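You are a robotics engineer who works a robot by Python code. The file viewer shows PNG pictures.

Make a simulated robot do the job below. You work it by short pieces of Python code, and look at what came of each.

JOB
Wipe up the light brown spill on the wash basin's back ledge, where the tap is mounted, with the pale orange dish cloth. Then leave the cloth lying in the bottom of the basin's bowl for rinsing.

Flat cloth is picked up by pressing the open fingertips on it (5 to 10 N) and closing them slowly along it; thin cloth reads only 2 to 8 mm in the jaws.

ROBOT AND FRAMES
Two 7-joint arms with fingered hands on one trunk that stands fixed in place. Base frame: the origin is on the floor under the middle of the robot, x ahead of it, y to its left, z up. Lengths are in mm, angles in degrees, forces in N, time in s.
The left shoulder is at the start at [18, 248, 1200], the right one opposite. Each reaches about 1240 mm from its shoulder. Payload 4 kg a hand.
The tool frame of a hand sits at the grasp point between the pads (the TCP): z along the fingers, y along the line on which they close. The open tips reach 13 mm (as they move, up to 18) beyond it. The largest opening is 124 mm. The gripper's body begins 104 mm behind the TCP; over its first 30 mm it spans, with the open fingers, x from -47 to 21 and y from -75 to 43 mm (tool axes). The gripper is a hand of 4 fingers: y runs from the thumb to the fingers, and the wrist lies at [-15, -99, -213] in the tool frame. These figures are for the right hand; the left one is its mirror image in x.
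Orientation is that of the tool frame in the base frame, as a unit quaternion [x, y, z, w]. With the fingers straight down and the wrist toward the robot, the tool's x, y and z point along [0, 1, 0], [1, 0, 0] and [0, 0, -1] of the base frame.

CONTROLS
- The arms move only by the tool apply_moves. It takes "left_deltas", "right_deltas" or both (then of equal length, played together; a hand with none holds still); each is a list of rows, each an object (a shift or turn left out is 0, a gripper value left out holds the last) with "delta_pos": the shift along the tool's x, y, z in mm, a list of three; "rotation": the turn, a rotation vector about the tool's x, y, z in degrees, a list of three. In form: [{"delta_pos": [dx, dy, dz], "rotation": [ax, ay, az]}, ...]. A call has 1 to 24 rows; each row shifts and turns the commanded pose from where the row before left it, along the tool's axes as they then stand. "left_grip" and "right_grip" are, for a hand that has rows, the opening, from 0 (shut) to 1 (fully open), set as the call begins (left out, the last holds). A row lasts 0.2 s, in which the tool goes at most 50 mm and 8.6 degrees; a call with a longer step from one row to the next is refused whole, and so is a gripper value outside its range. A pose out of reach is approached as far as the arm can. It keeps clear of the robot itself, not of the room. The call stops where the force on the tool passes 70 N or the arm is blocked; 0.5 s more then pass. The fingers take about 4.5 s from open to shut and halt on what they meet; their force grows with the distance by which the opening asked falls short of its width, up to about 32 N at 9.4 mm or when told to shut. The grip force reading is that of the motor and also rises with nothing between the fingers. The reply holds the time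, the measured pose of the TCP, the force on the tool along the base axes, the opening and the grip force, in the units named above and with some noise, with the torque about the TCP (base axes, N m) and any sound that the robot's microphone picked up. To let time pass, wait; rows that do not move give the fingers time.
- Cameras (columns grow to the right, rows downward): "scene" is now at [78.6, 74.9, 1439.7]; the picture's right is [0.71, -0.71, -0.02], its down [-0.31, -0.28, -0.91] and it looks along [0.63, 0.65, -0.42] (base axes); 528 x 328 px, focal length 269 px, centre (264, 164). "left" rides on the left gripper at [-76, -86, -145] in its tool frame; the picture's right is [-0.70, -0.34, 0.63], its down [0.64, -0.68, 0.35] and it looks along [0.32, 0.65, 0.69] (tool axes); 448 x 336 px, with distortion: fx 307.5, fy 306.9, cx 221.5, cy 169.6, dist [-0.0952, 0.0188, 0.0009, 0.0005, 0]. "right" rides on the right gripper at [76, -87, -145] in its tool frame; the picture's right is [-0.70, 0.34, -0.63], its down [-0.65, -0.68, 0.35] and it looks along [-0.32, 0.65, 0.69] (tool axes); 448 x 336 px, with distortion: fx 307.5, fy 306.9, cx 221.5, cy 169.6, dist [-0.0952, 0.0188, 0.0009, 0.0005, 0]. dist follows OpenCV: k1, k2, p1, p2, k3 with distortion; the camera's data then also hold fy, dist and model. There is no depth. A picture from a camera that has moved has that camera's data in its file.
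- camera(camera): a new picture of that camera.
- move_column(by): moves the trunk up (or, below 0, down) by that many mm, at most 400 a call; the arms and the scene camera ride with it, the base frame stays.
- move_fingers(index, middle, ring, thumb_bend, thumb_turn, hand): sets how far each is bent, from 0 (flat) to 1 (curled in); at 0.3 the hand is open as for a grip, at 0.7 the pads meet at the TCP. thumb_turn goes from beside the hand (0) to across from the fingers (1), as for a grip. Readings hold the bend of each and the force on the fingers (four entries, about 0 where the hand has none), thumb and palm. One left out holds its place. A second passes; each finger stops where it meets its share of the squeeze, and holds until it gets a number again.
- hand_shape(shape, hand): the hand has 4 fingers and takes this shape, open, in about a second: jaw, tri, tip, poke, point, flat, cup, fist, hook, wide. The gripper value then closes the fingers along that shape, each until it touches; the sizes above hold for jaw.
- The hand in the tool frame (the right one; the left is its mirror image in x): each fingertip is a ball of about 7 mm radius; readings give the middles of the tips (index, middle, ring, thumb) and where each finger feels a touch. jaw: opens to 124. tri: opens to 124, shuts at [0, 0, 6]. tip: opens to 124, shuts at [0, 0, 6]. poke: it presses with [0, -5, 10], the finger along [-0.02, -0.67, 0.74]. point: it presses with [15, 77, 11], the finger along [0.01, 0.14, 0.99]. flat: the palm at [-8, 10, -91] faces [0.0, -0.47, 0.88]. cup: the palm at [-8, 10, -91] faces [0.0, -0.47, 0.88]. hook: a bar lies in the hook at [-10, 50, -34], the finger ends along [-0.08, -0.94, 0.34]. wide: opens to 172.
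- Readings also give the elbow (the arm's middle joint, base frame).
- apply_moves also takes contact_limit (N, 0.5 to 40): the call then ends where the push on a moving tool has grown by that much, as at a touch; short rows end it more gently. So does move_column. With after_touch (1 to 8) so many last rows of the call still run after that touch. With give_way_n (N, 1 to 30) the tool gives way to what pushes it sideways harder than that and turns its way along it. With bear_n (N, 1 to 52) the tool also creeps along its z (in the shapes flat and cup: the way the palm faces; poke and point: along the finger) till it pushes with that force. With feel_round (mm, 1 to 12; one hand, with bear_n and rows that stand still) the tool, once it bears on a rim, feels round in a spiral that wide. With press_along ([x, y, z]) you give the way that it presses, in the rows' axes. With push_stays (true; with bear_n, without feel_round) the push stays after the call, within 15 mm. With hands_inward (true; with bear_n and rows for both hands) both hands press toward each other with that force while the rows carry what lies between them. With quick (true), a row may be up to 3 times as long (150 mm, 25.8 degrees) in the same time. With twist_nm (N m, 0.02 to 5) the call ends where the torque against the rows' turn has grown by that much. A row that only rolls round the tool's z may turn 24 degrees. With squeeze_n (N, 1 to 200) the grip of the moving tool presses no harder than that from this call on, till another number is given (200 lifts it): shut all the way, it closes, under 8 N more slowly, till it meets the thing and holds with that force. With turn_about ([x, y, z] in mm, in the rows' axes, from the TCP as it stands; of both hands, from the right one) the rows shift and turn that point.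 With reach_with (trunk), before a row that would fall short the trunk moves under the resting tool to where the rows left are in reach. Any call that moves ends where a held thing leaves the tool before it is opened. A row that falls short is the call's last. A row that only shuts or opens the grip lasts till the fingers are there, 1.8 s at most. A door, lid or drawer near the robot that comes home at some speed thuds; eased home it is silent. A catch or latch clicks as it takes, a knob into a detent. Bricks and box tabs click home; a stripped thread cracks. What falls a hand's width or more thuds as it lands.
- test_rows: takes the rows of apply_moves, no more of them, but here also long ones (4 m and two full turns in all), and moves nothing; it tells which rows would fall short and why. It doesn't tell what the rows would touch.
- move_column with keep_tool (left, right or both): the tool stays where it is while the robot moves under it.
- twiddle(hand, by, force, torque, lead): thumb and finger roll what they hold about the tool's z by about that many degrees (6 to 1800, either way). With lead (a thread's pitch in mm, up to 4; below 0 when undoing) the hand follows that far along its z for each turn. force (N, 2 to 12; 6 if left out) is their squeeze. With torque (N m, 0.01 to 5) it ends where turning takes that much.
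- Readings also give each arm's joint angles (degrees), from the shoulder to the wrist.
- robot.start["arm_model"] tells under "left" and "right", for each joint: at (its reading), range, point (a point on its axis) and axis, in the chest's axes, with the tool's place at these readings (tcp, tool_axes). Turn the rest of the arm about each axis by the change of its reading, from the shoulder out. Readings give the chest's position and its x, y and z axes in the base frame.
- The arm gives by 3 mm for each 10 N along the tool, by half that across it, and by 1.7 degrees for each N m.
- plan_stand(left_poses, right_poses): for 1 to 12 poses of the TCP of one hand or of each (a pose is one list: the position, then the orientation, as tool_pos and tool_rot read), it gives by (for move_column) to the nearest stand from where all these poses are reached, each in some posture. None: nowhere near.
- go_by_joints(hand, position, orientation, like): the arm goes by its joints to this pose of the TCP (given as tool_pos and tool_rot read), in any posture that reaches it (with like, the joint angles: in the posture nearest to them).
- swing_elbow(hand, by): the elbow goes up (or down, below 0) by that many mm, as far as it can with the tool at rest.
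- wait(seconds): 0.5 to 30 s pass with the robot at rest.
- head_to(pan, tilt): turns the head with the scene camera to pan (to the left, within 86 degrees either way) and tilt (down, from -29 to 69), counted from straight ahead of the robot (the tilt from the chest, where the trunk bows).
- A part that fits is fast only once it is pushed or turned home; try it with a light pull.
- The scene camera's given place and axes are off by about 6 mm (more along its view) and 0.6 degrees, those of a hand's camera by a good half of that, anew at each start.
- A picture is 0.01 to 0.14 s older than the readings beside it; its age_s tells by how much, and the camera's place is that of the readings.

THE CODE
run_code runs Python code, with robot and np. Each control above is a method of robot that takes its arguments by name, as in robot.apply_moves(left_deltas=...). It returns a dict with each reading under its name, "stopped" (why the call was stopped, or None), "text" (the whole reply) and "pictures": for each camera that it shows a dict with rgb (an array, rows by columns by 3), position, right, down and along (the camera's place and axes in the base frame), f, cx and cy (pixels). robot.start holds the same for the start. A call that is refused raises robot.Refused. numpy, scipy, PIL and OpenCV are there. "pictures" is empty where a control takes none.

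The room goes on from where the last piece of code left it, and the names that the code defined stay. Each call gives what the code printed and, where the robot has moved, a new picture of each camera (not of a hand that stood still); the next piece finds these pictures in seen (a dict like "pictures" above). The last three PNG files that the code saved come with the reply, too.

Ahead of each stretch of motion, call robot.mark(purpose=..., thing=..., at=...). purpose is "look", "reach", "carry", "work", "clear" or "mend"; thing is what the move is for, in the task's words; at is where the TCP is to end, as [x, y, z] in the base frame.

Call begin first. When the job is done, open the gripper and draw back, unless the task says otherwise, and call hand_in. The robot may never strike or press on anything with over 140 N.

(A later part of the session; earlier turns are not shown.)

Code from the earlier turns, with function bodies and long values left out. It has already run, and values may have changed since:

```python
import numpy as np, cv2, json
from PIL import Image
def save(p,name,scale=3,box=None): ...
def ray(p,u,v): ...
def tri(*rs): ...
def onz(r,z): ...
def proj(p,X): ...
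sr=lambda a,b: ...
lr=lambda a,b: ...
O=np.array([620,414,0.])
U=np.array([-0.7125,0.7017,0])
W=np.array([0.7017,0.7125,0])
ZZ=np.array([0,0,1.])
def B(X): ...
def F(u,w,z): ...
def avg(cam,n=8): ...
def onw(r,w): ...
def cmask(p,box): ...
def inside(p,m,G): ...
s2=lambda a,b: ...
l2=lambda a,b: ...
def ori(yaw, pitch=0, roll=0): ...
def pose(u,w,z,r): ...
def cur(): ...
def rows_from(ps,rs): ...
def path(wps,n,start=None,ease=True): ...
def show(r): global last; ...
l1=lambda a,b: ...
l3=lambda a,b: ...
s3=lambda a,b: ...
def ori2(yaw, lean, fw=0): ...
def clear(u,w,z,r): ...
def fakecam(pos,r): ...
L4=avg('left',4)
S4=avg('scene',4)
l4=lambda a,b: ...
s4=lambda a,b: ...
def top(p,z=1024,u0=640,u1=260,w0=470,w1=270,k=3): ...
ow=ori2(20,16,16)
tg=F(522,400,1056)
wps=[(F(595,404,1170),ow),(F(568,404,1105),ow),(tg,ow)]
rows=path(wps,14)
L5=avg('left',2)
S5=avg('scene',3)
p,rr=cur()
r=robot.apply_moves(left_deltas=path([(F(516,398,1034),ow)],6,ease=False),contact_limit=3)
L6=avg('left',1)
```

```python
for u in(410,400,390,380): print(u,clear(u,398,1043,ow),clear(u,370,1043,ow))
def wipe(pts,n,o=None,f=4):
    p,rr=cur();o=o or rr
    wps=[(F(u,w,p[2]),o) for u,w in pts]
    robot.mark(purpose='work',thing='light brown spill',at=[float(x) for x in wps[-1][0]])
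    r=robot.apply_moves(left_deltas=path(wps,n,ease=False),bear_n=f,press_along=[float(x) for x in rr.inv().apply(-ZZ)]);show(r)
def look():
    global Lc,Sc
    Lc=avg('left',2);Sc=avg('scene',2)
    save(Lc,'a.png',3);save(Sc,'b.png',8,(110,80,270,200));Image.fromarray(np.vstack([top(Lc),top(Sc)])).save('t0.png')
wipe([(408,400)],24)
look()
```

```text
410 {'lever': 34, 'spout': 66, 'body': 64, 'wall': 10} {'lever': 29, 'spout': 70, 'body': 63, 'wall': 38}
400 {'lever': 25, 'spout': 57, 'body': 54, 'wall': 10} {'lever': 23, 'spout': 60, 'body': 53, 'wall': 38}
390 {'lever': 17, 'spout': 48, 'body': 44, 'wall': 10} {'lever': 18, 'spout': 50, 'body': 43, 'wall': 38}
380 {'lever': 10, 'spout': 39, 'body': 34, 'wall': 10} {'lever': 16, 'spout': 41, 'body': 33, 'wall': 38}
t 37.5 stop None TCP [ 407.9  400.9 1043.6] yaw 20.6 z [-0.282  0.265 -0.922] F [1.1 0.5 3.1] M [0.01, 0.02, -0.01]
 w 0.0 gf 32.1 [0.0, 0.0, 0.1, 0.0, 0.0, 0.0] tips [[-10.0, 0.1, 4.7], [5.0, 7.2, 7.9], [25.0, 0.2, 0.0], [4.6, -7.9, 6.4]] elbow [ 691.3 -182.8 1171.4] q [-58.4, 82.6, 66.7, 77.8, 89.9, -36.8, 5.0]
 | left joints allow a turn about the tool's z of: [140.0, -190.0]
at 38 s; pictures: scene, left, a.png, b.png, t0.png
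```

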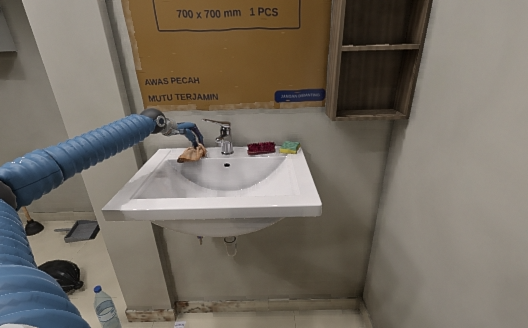

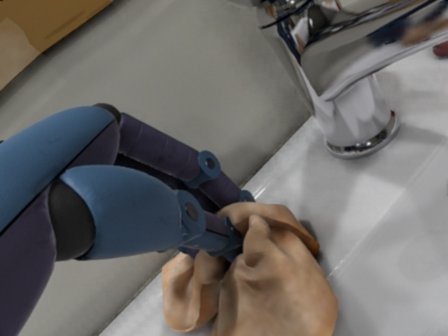

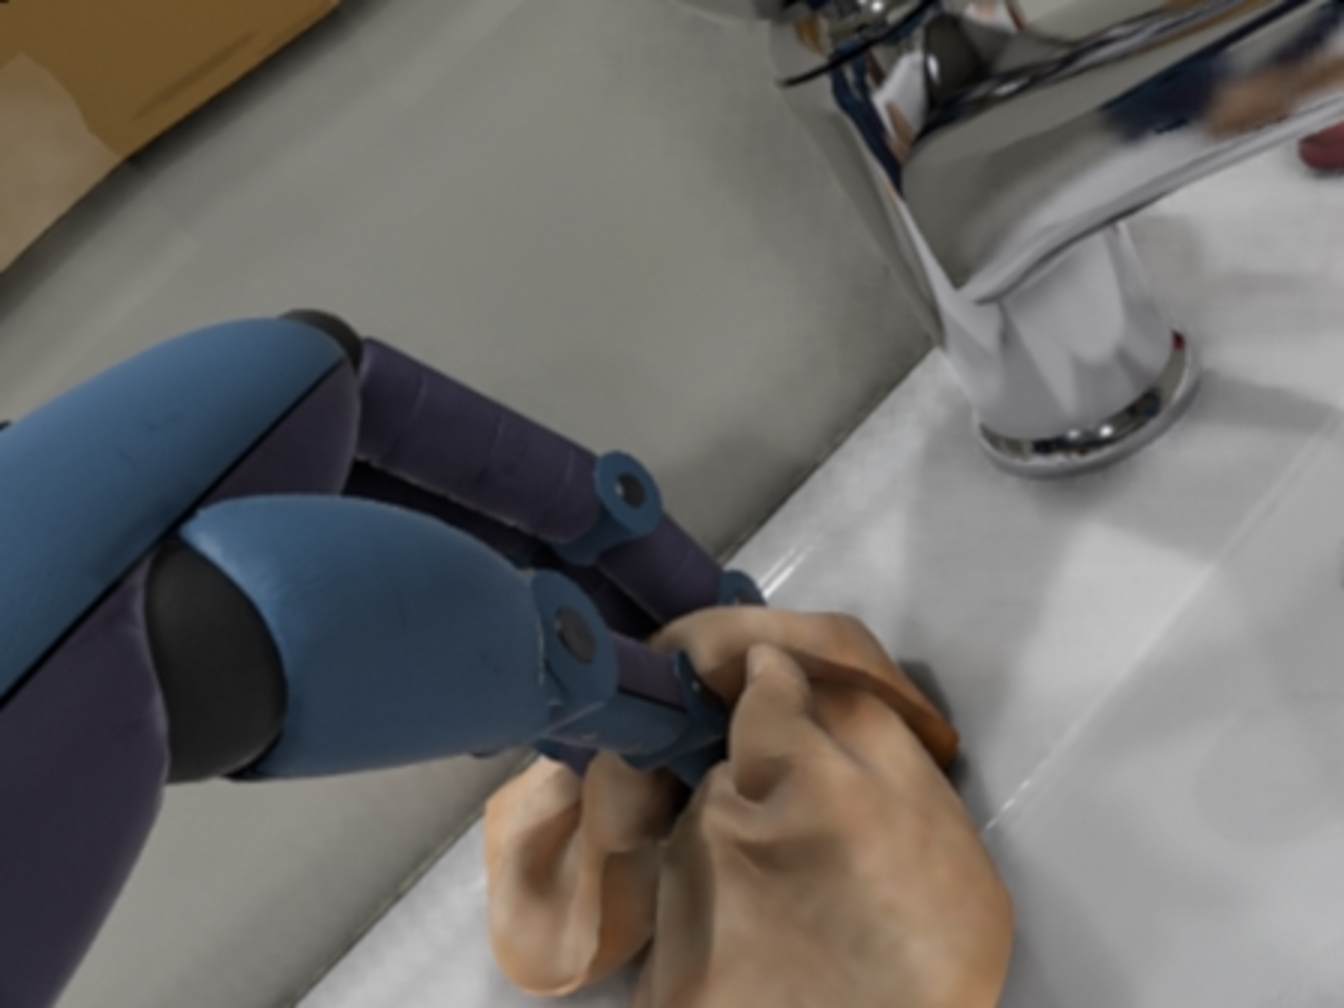

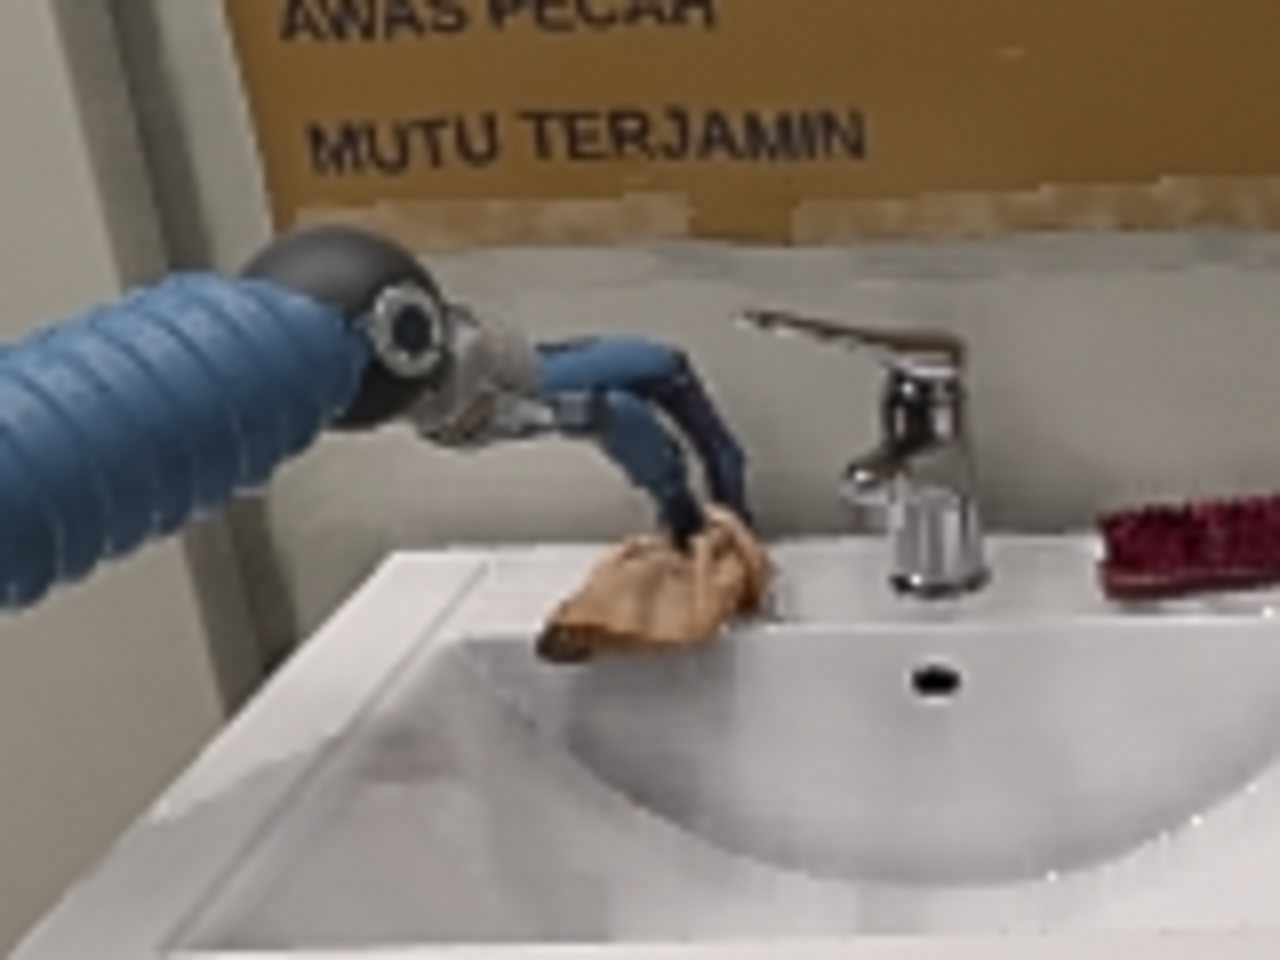

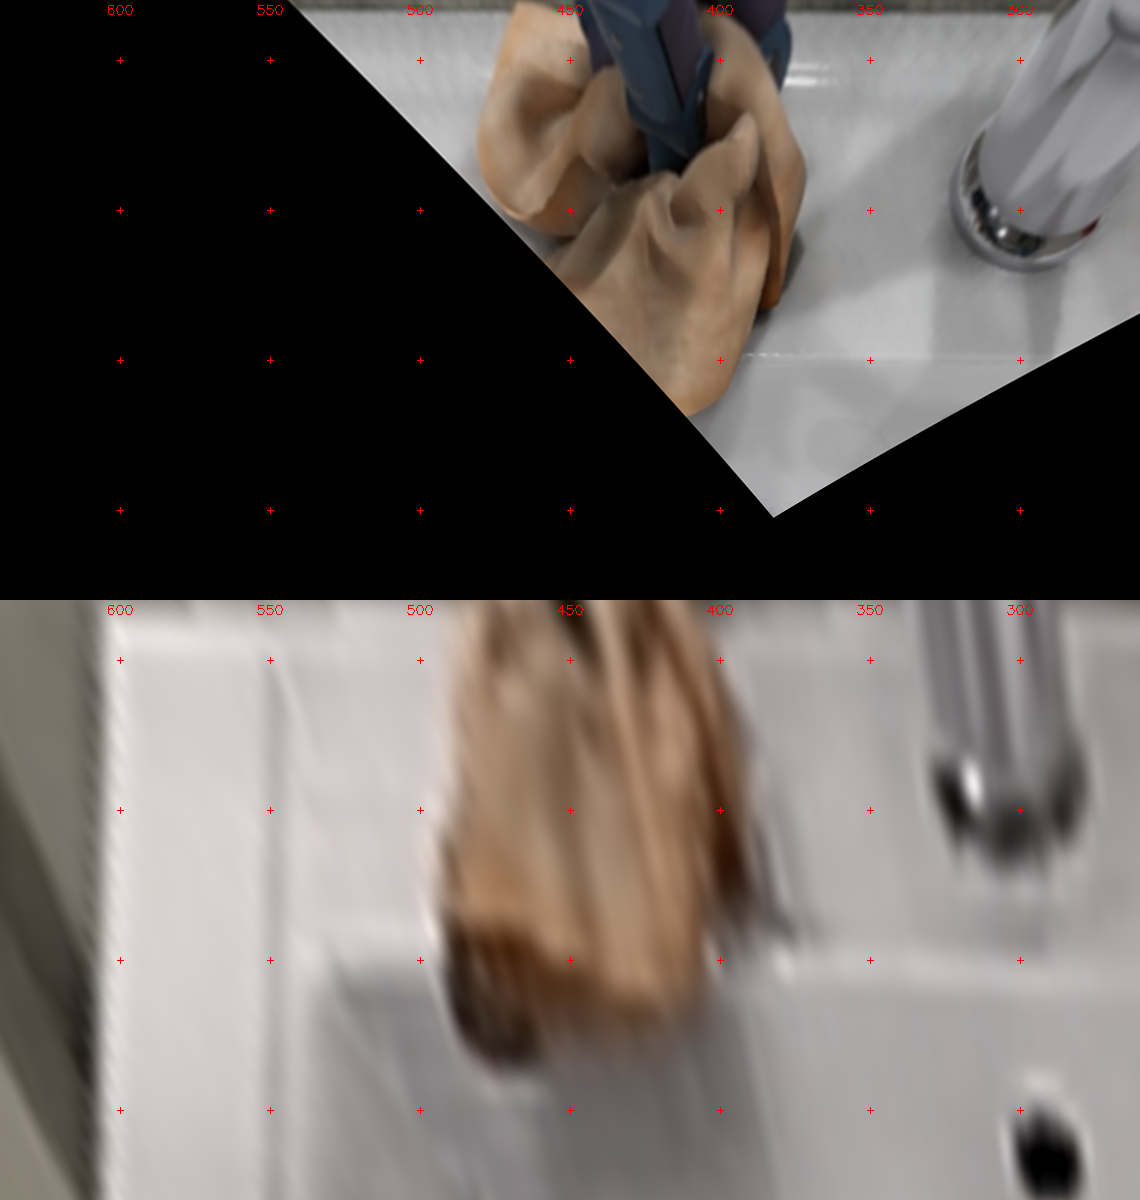

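```python
wipe([(394,400),(388,390),(396,378),(450,377),(522,380)],24)
look()
```

```text
t 42.9 stop None TCP [ 520.9  381.5 1042.6] yaw 20.9 z [-0.276  0.265 -0.924] F [-1.8 -0.5  2.6] M [-0.01, -0.05, -0.02]
 w 0.0 gf 32.2 [0.1, 0.0, 0.0, 0.1, 0.0, 0.1] tips [[-9.1, -0.1, 4.8], [4.7, 8.4, 8.2], [25.0, 0.2, 0.0], [5.2, -6.3, 6.6]] elbow [ 723.7 -224.9 1132.1] q [-51.6, 75.3, 68.0, 74.8, 94.5, -44.0, -8.9]
 | left joints allow a turn about the tool's z of: [120.0, -200.0]
at 43 s; pictures: scene, left, a.png, b.png, t0.png
```

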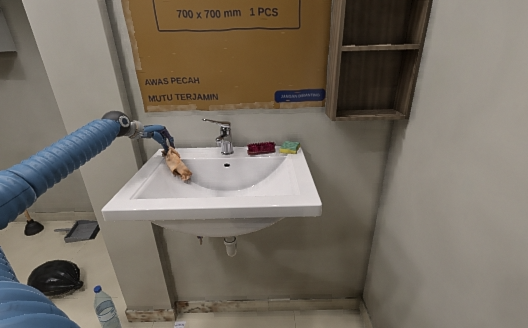

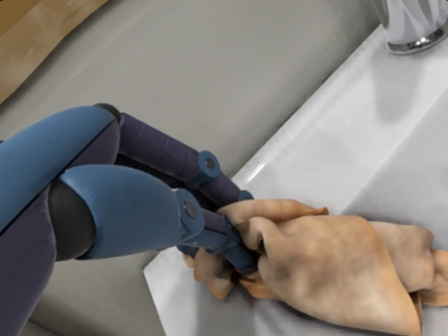

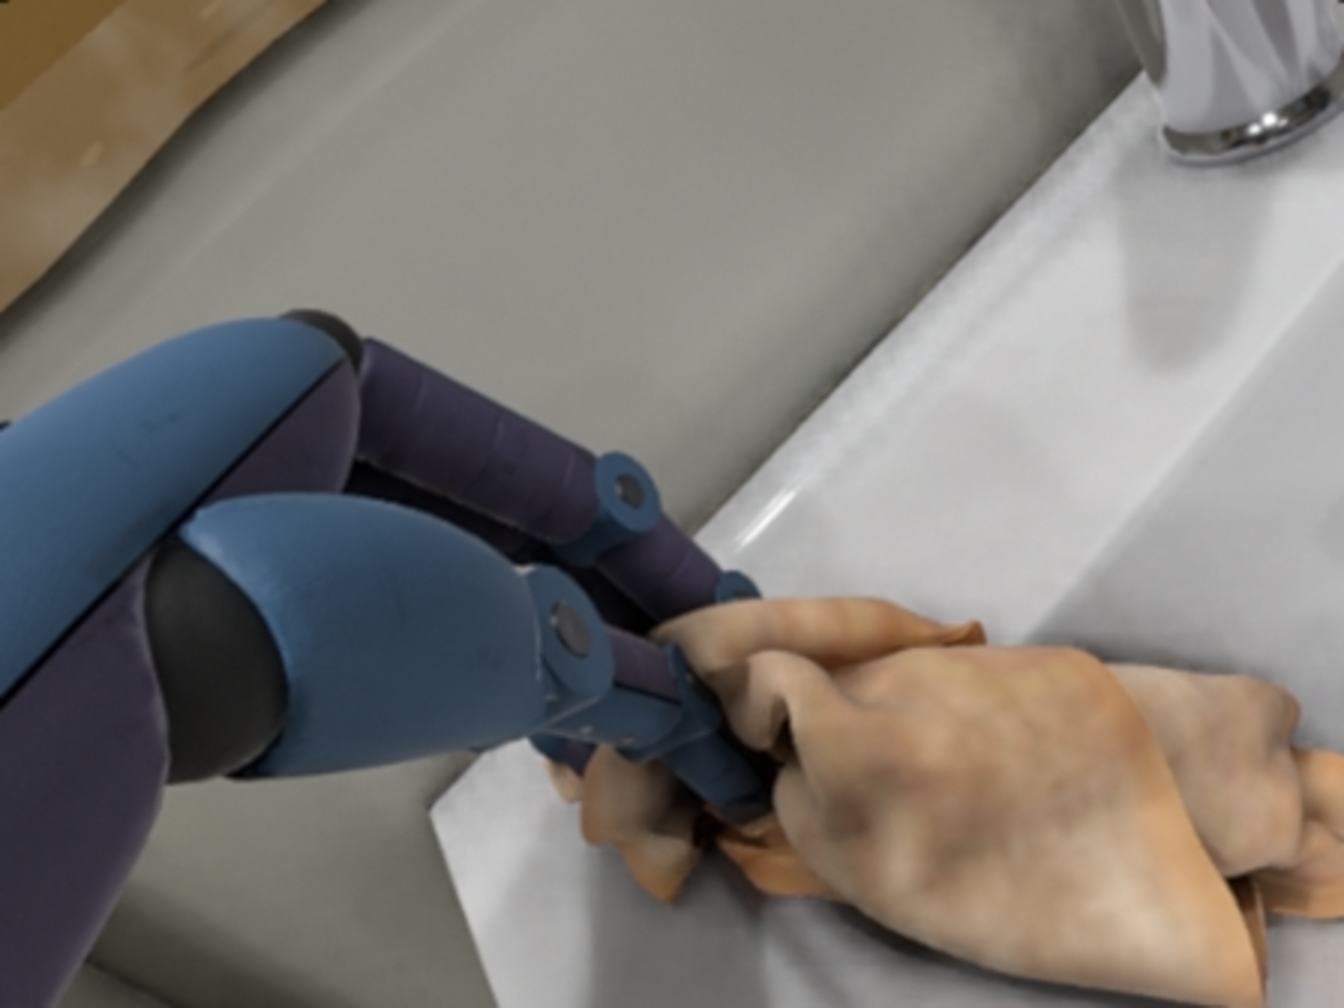

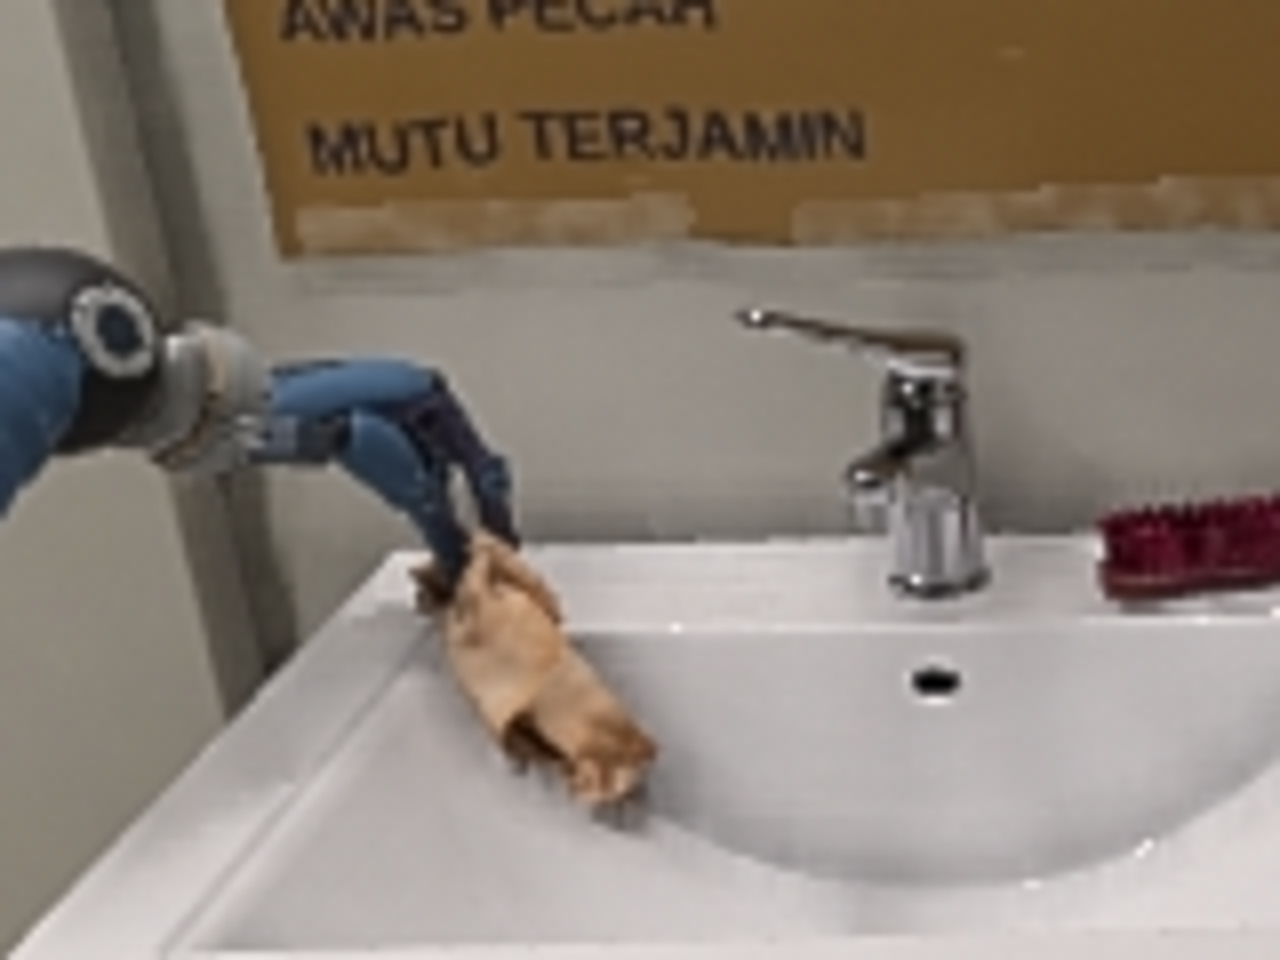

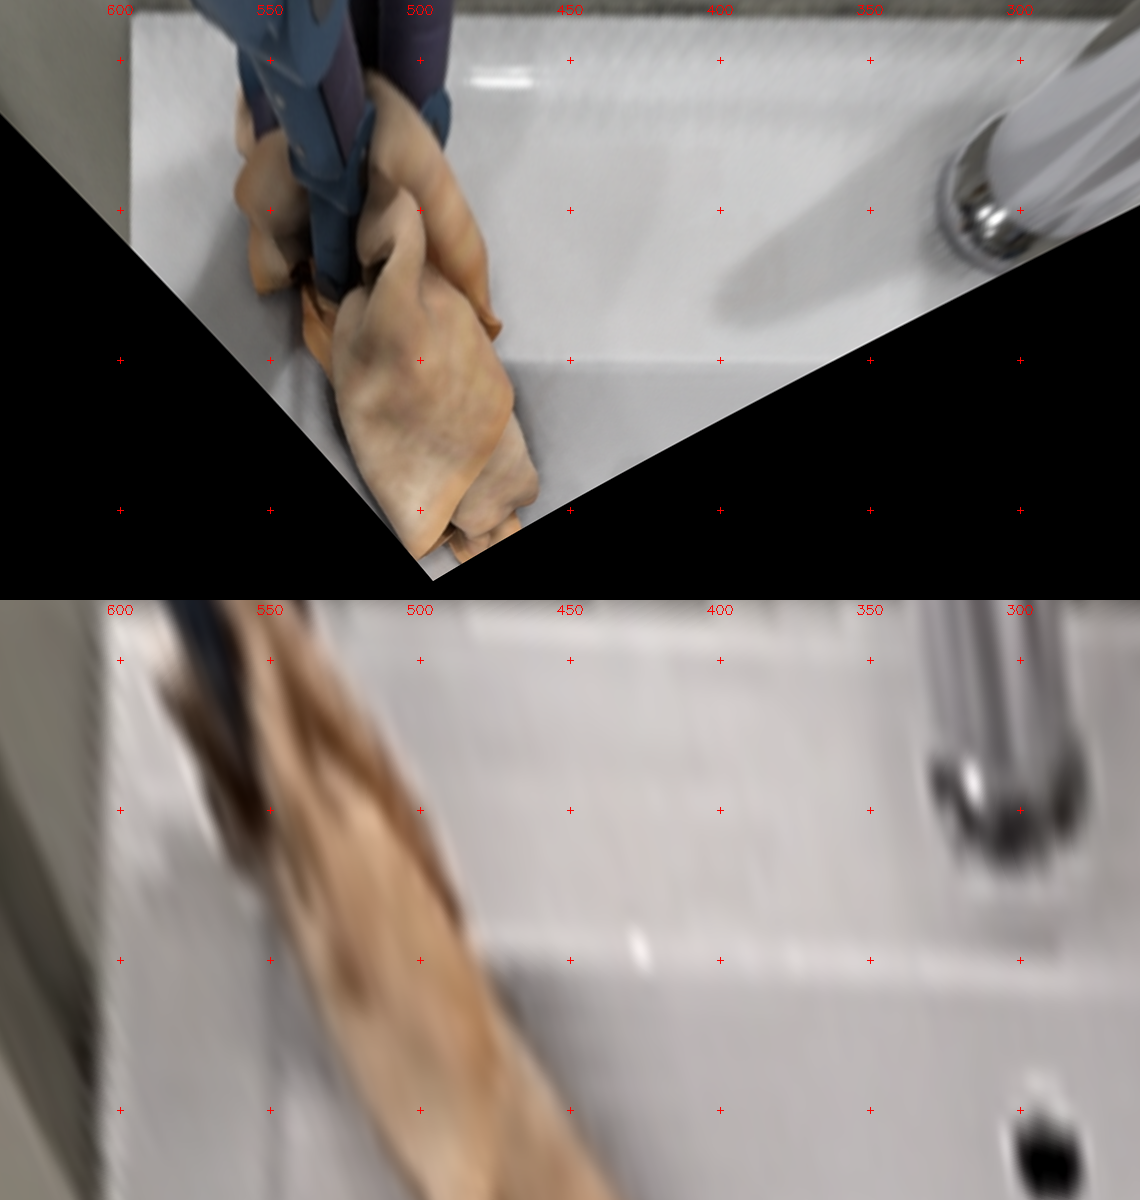

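```python
Lc=avg('left',8)
def enh(p):
    t=top(p).astype(np.float32);t=cv2.GaussianBlur(t,(0,0),3)
    c=(t[...,0]-t[...,2]);g_=t.mean(2)
    return np.vstack([np.clip(128+c*14,0,255),np.clip(128+(g_-195)*6,0,255)]).astype(np.uint8)
Image.fromarray(enh(Lc)).save('a.png')
for u,w in[(435,400),(440,380),(460,410),(400,410),(380,425),(370,385),(350,362),(460,365)]:
    x,y=proj(Lc,F(u,w,1024))[0].round().astype(int);print(u,w,Lc['rgb'][y-2:y+3,x-2:x+3].mean((0,1)).round(1))
for z in(950,930,915,900): print('drain',B(onz(lr(870,790),z)))
for a in[(680,505),(600,492),(520,452),(760,500),(830,483)]: print('arc',onw(sr(*a),335),onw(sr(*a),315))
for a in[(745,800),(765,700),(772,600),(745,480)]: print('arcL',onw(lr(*a),335),onw(lr(*a),315))
```

```text
435 400 [192.4 190.9 190.4]
440 380 [193.8 192.2 191.8]
460 410 [194.8 193.6 193.1]
400 410 [202.7 202.2 202.2]
380 425 [203.1 203.  203.1]
370 385 [177.8 177.7 177.6]
350 362 [207.7 207.3 208.2]
460 365 [197.2 195.7 195.2]
drain [297.1 201.3 950. ]
drain [296.9 212.2 930. ]
drain [296.7 220.3 915. ]
drain [296.7 228.4 900. ]
arc [332.4 335.  885.2] [328.5 315.  896.8]
arc [396.3 335.  899.3] [391.1 315.  910.6]
arc [456.  335.  937.8] [449.6 315.  948.3]
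arc [266.7 335.  888.1] [264.3 315.  899.6]
arc [208.9 335.  902.3] [207.6 315.  913.5]
arcL [325.4 335.  885.3] [324.2 315.  913.4]
arcL [250.5 335.  889.2] [253.  315.  917.1]
arcL [177.6 335.  909. ] [183.6 315.  935.9]
arcL [105.4 335.  973.1] [115. 315. 997.]
at 43 s; pictures: a.png
```

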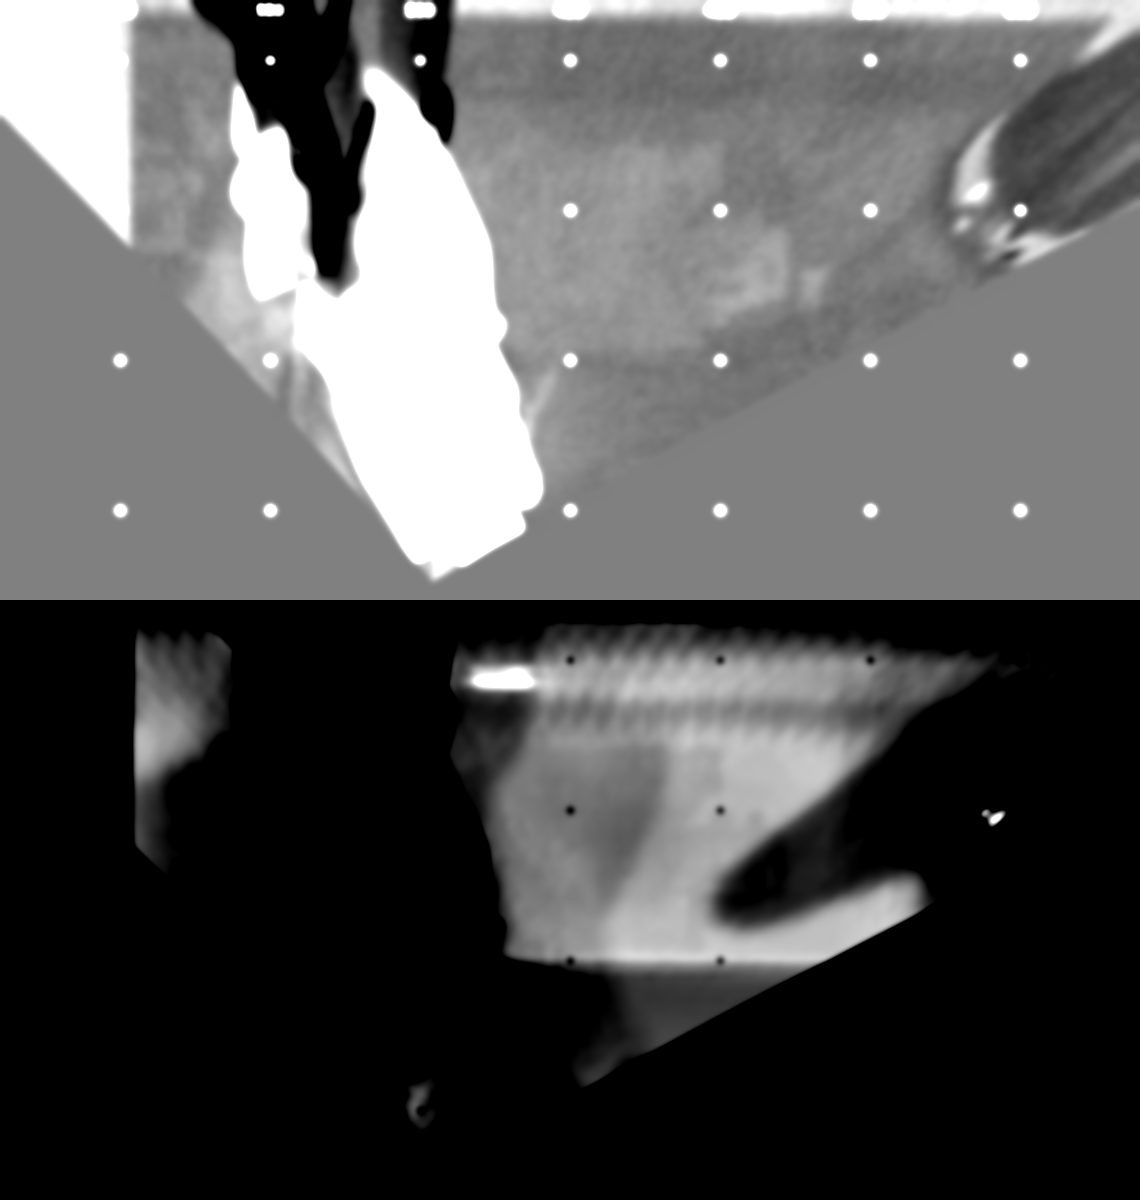

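```python
Lprev=Lc
wipe([(505,402),(450,404),(398,403),(386,392),(394,378),(435,372)],24,f=5)
tg=F(455,270,1090);o2=ori2(15,10,12)
robot.mark(purpose='carry',thing='pale orange dish cloth',at=[float(x) for x in tg])
print(clear(450,340,1070,ow),clear(455,300,1085,o2),clear(455,270,1090,o2))
r=robot.apply_moves(left_deltas=path([(F(450,345,1066),ow),(tg,o2)],8));show(r)
look()
Lc=avg('left',6);Image.fromarray(enh(Lc)).save('t0.png')
```

```text
t 48.4 stop None TCP [ 436.1  371.3 1041.2] yaw 20.7 z [-0.276  0.266 -0.924] F [-1.8 -0.9  4.8] M [-0.03, -0.02, -0.02]
 w 0.0 gf 32.0 [0.0, 0.1, 0.0, 0.0, 0.1, 0.1] tips [[-9.1, -0.1, 4.8], [3.8, 9.3, 9.5], [25.0, 0.2, 0.0], [5.8, -5.2, 6.1]] elbow [ 710.9 -217.3 1129.7] q [-48.3, 76.9, 62.4, 82.1, 85.1, -41.7, 4.5]
 | left joints allow a turn about the tool's z of: [150.0, -180.0]
{'lever': 55, 'spout': 111, 'body': 107, 'wall': 68} {'lever': 58, 'spout': 113, 'body': 121, 'wall': 107} {'lever': 69, 'spout': 112, 'body': 137, 'wall': 137}
t 50.4 stop None TCP [ 455.7  269.2 1089.2] yaw 15.4 z [-0.173  0.205 -0.963] F [ 0.1 -0.2 -0.6] M [0.0, 0.0, 0.0]
 w 0.0 gf 32.0 [0.0, 0.1, 0.0, 0.1, 0.1, 0.0] tips [[-9.1, -0.1, 4.8], [3.8, 9.3, 9.5], [25.0, 0.2, 0.0], [5.7, -5.0, 5.7]] elbow [ 738.9 -262.4 1090.7] q [-46.6, 69.2, 72.7, 98.3, 68.8, -62.5, 19.2]
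 | left joints allow a turn about the tool's z of: [150.0, -110.0]
at 52 s; pictures: scene, left, a.png, b.png, t0.png
```

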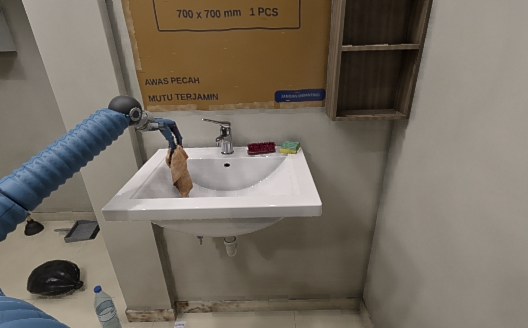

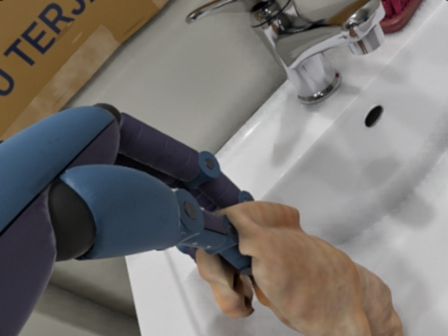

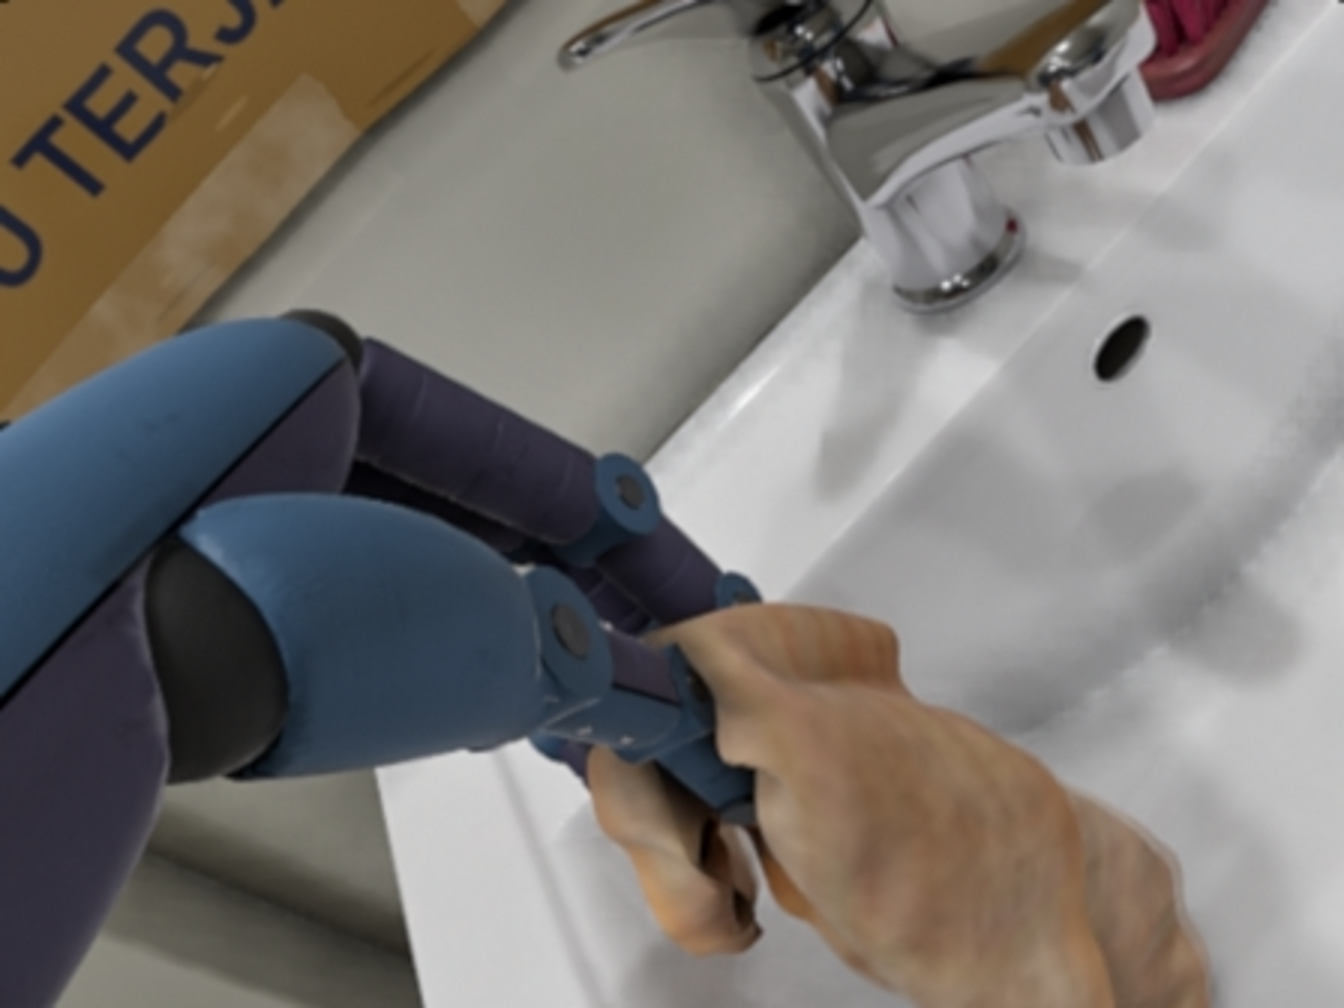

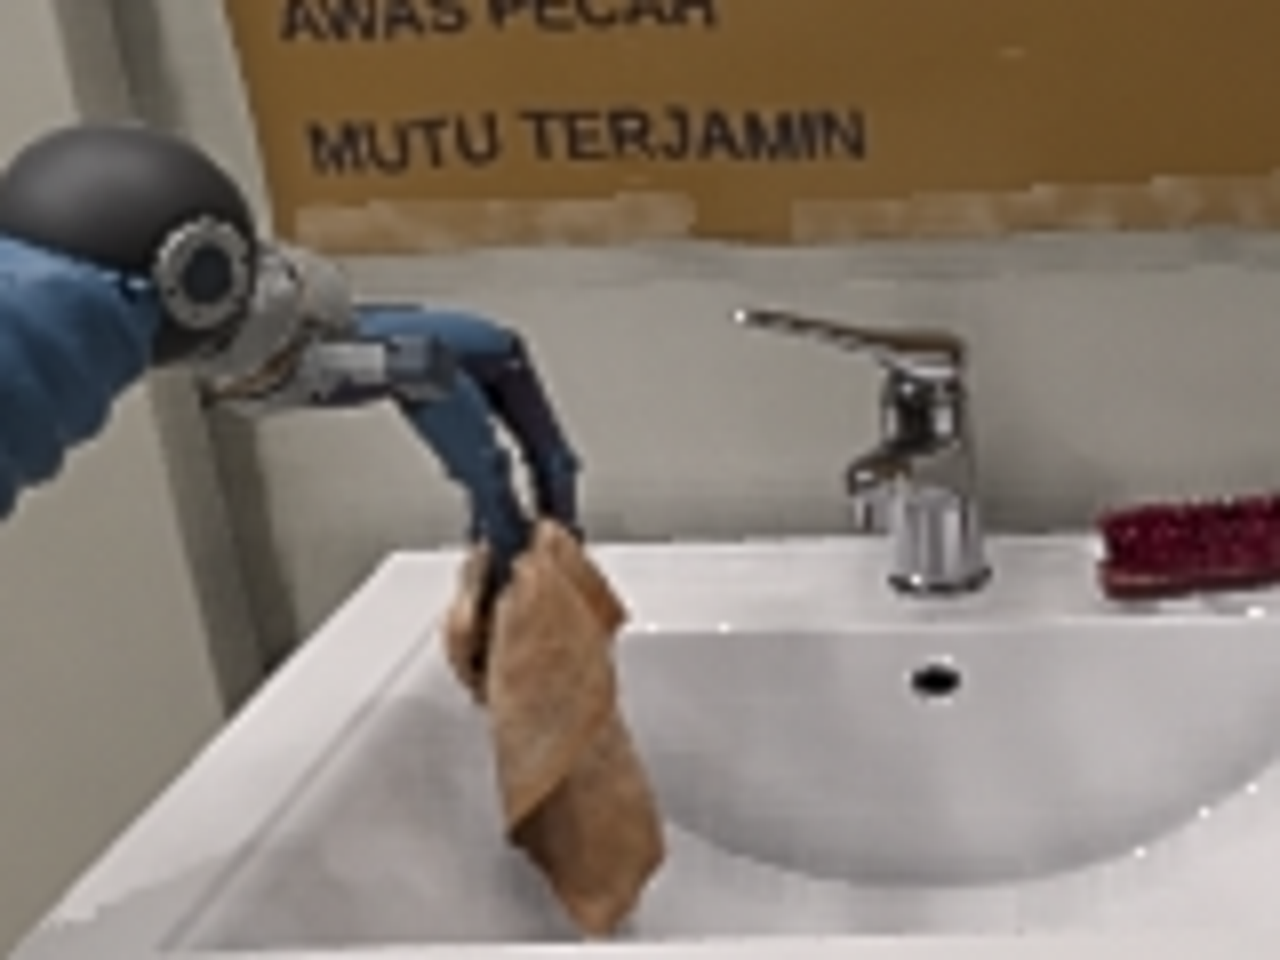

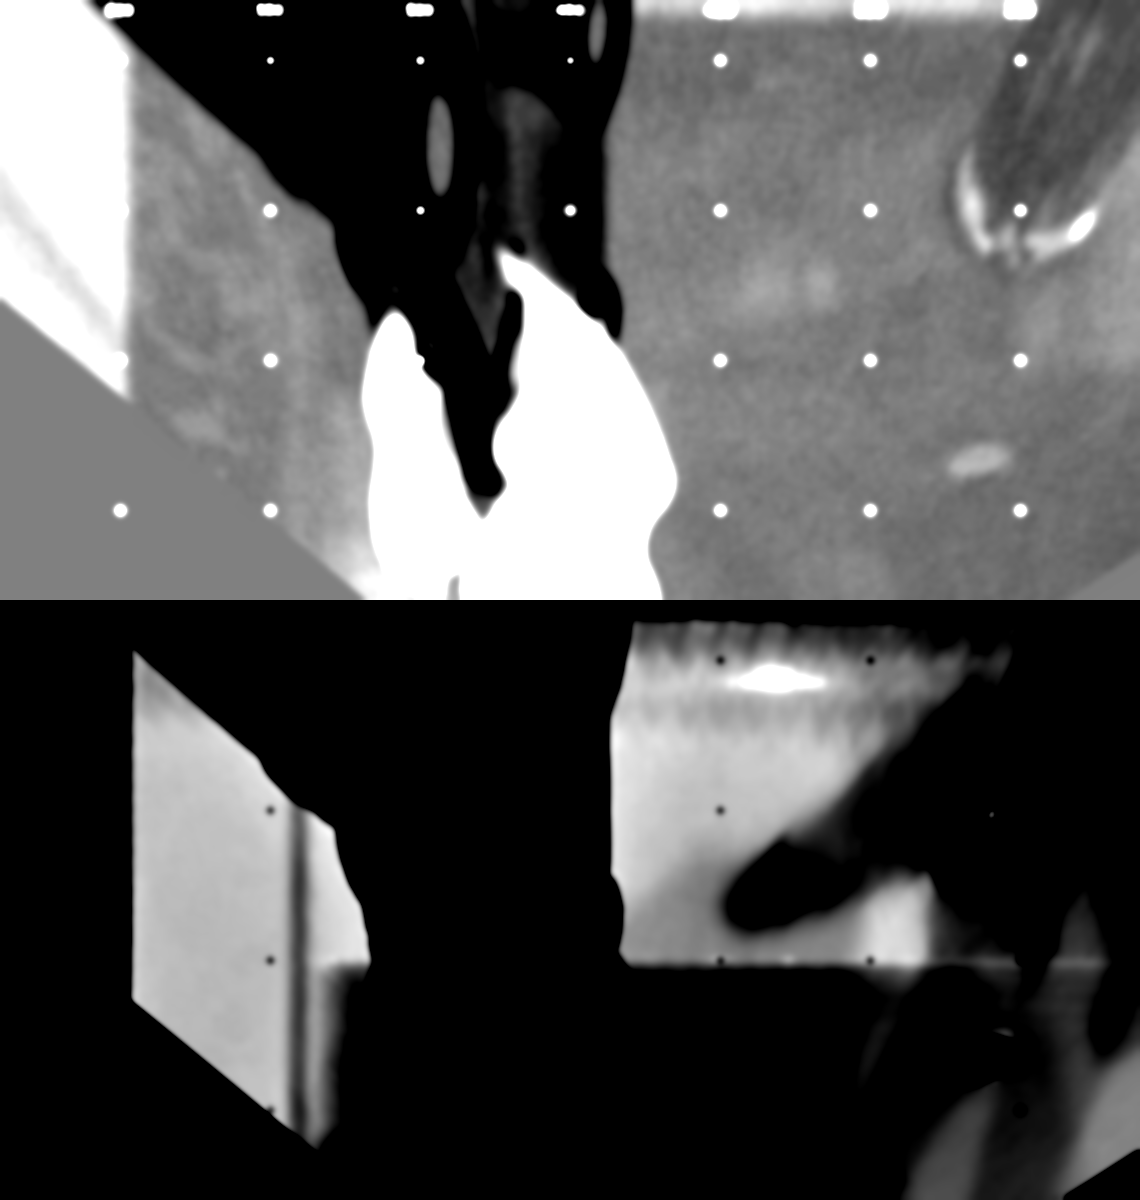

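```python
lc=lambda a,b: ray(Lc,a/3-.5,b/3-.5)
sc=lambda a,b: ray(Sc,110+a/8-.5,80+b/8-.5)
for n,a,b in[('lever',(562,58),(738,316)),('aerator',(1108,135),(872,525)),('spouttop',(1085,50),(866,472))]:
    X,e=tri(lc(*a),sc(*b));print(n,B(X),e)
o3=ori2(65,5,5)
wps=[(F(400,215,1085),ori2(35,8,8)),(F(305,205,1050),o3),(F(300,222,940),o3)]
print(robot.test_rows(left_deltas=path(wps,18))['text'])
```

```text
lever [ 376.8  351.1 1178.7] [1.1, 1.1]
aerator [ 313.   286.3 1100.7] [0.7, 0.7]
spouttop [ 313.3  281.6 1124.9] [1.8, 1.8]
every row is in reach
left fingertips at the last pose, as now bent (base frame): [[561.0, 774.0, 934.0], [574.0, 784.0, 931.0], [571.0, 806.0, 940.0], [561.0, 790.0, 933.0]]
at 52 s; pictures: scene
```

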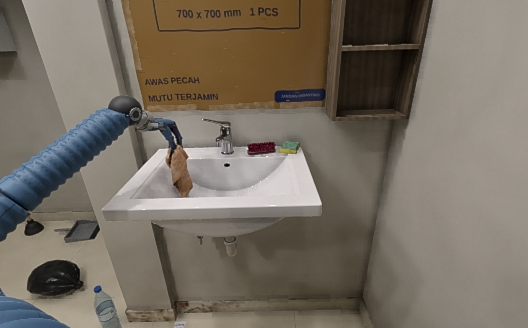

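```python
spout=np.linspace([302,408,1090],[308,286,1110],10);spout=np.vstack([spout,[[308,286,1095],[308,286,1120]]])
lever=lever2=np.linspace([298,412,1160],[375,353,1179],10);body=np.linspace([302,408,1030],[302,400,1150],10)
o3=ori2(65,5,5)
for q,o in[((400,205,1088),ori2(35,8,8)),((350,190,1080),ori2(50,6,6)),((305,185,1055),o3),((300,192,1010),o3),((300,205,970),o3),((300,220,935),o3)]: print(q,clear(*q,o))
tg=F(300,192,1010)
robot.mark(purpose='carry',thing='pale orange dish cloth',at=[float(x) for x in tg])
r=robot.apply_moves(left_deltas=path([(F(400,205,1088),ori2(35,8,8)),(F(308,185,1060),ori2(60,5,5)),(tg,o3)],14));show(r)
Lc=avg('left',2);Sc=avg('scene',4)
save(Lc,'a.png',3);save(Sc,'b.png',5,(70,70,340,240))
```

```text
(400, 205, 1088) {'lever': 100, 'spout': 68, 'body': 154, 'wall': 195}
(350, 190, 1080) {'lever': 104, 'spout': 39, 'body': 140, 'wall': 209}
(305, 185, 1055) {'lever': 130, 'spout': 38, 'body': 140, 'wall': 216}
(300, 192, 1010) {'lever': 135, 'spout': 29, 'body': 136, 'wall': 208}
(300, 205, 970) {'lever': 131, 'spout': 26, 'body': 125, 'wall': 196}
(300, 220, 935) {'lever': 132, 'spout': 34, 'body': 113, 'wall': 180}
t 55.3 stop None TCP [ 299.   192.3 1008.3] yaw 65.3 z [-0.091  0.087 -0.992] F [-0.8  0.5 -0.6] M [0.05, 0.02, 0.03]
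 w 0.0 gf 31.5 [0.0, 0.0, 0.1, 0.1, 0.1, 0.1] tips [[-9.1, -0.1, 4.8], [3.8, 9.3, 9.5], [25.0, 0.2, 0.0], [5.7, -5.0, 5.7]] elbow [ 713.4 -223.  1112.5] q [-43.7, 75.0, 58.0, 101.7, 96.0, -61.2, -23.8]
 | left joints allow a turn about the tool's z of: [150.0, -180.0]
at 56 s; pictures: scene, left, a.png, b.png
```

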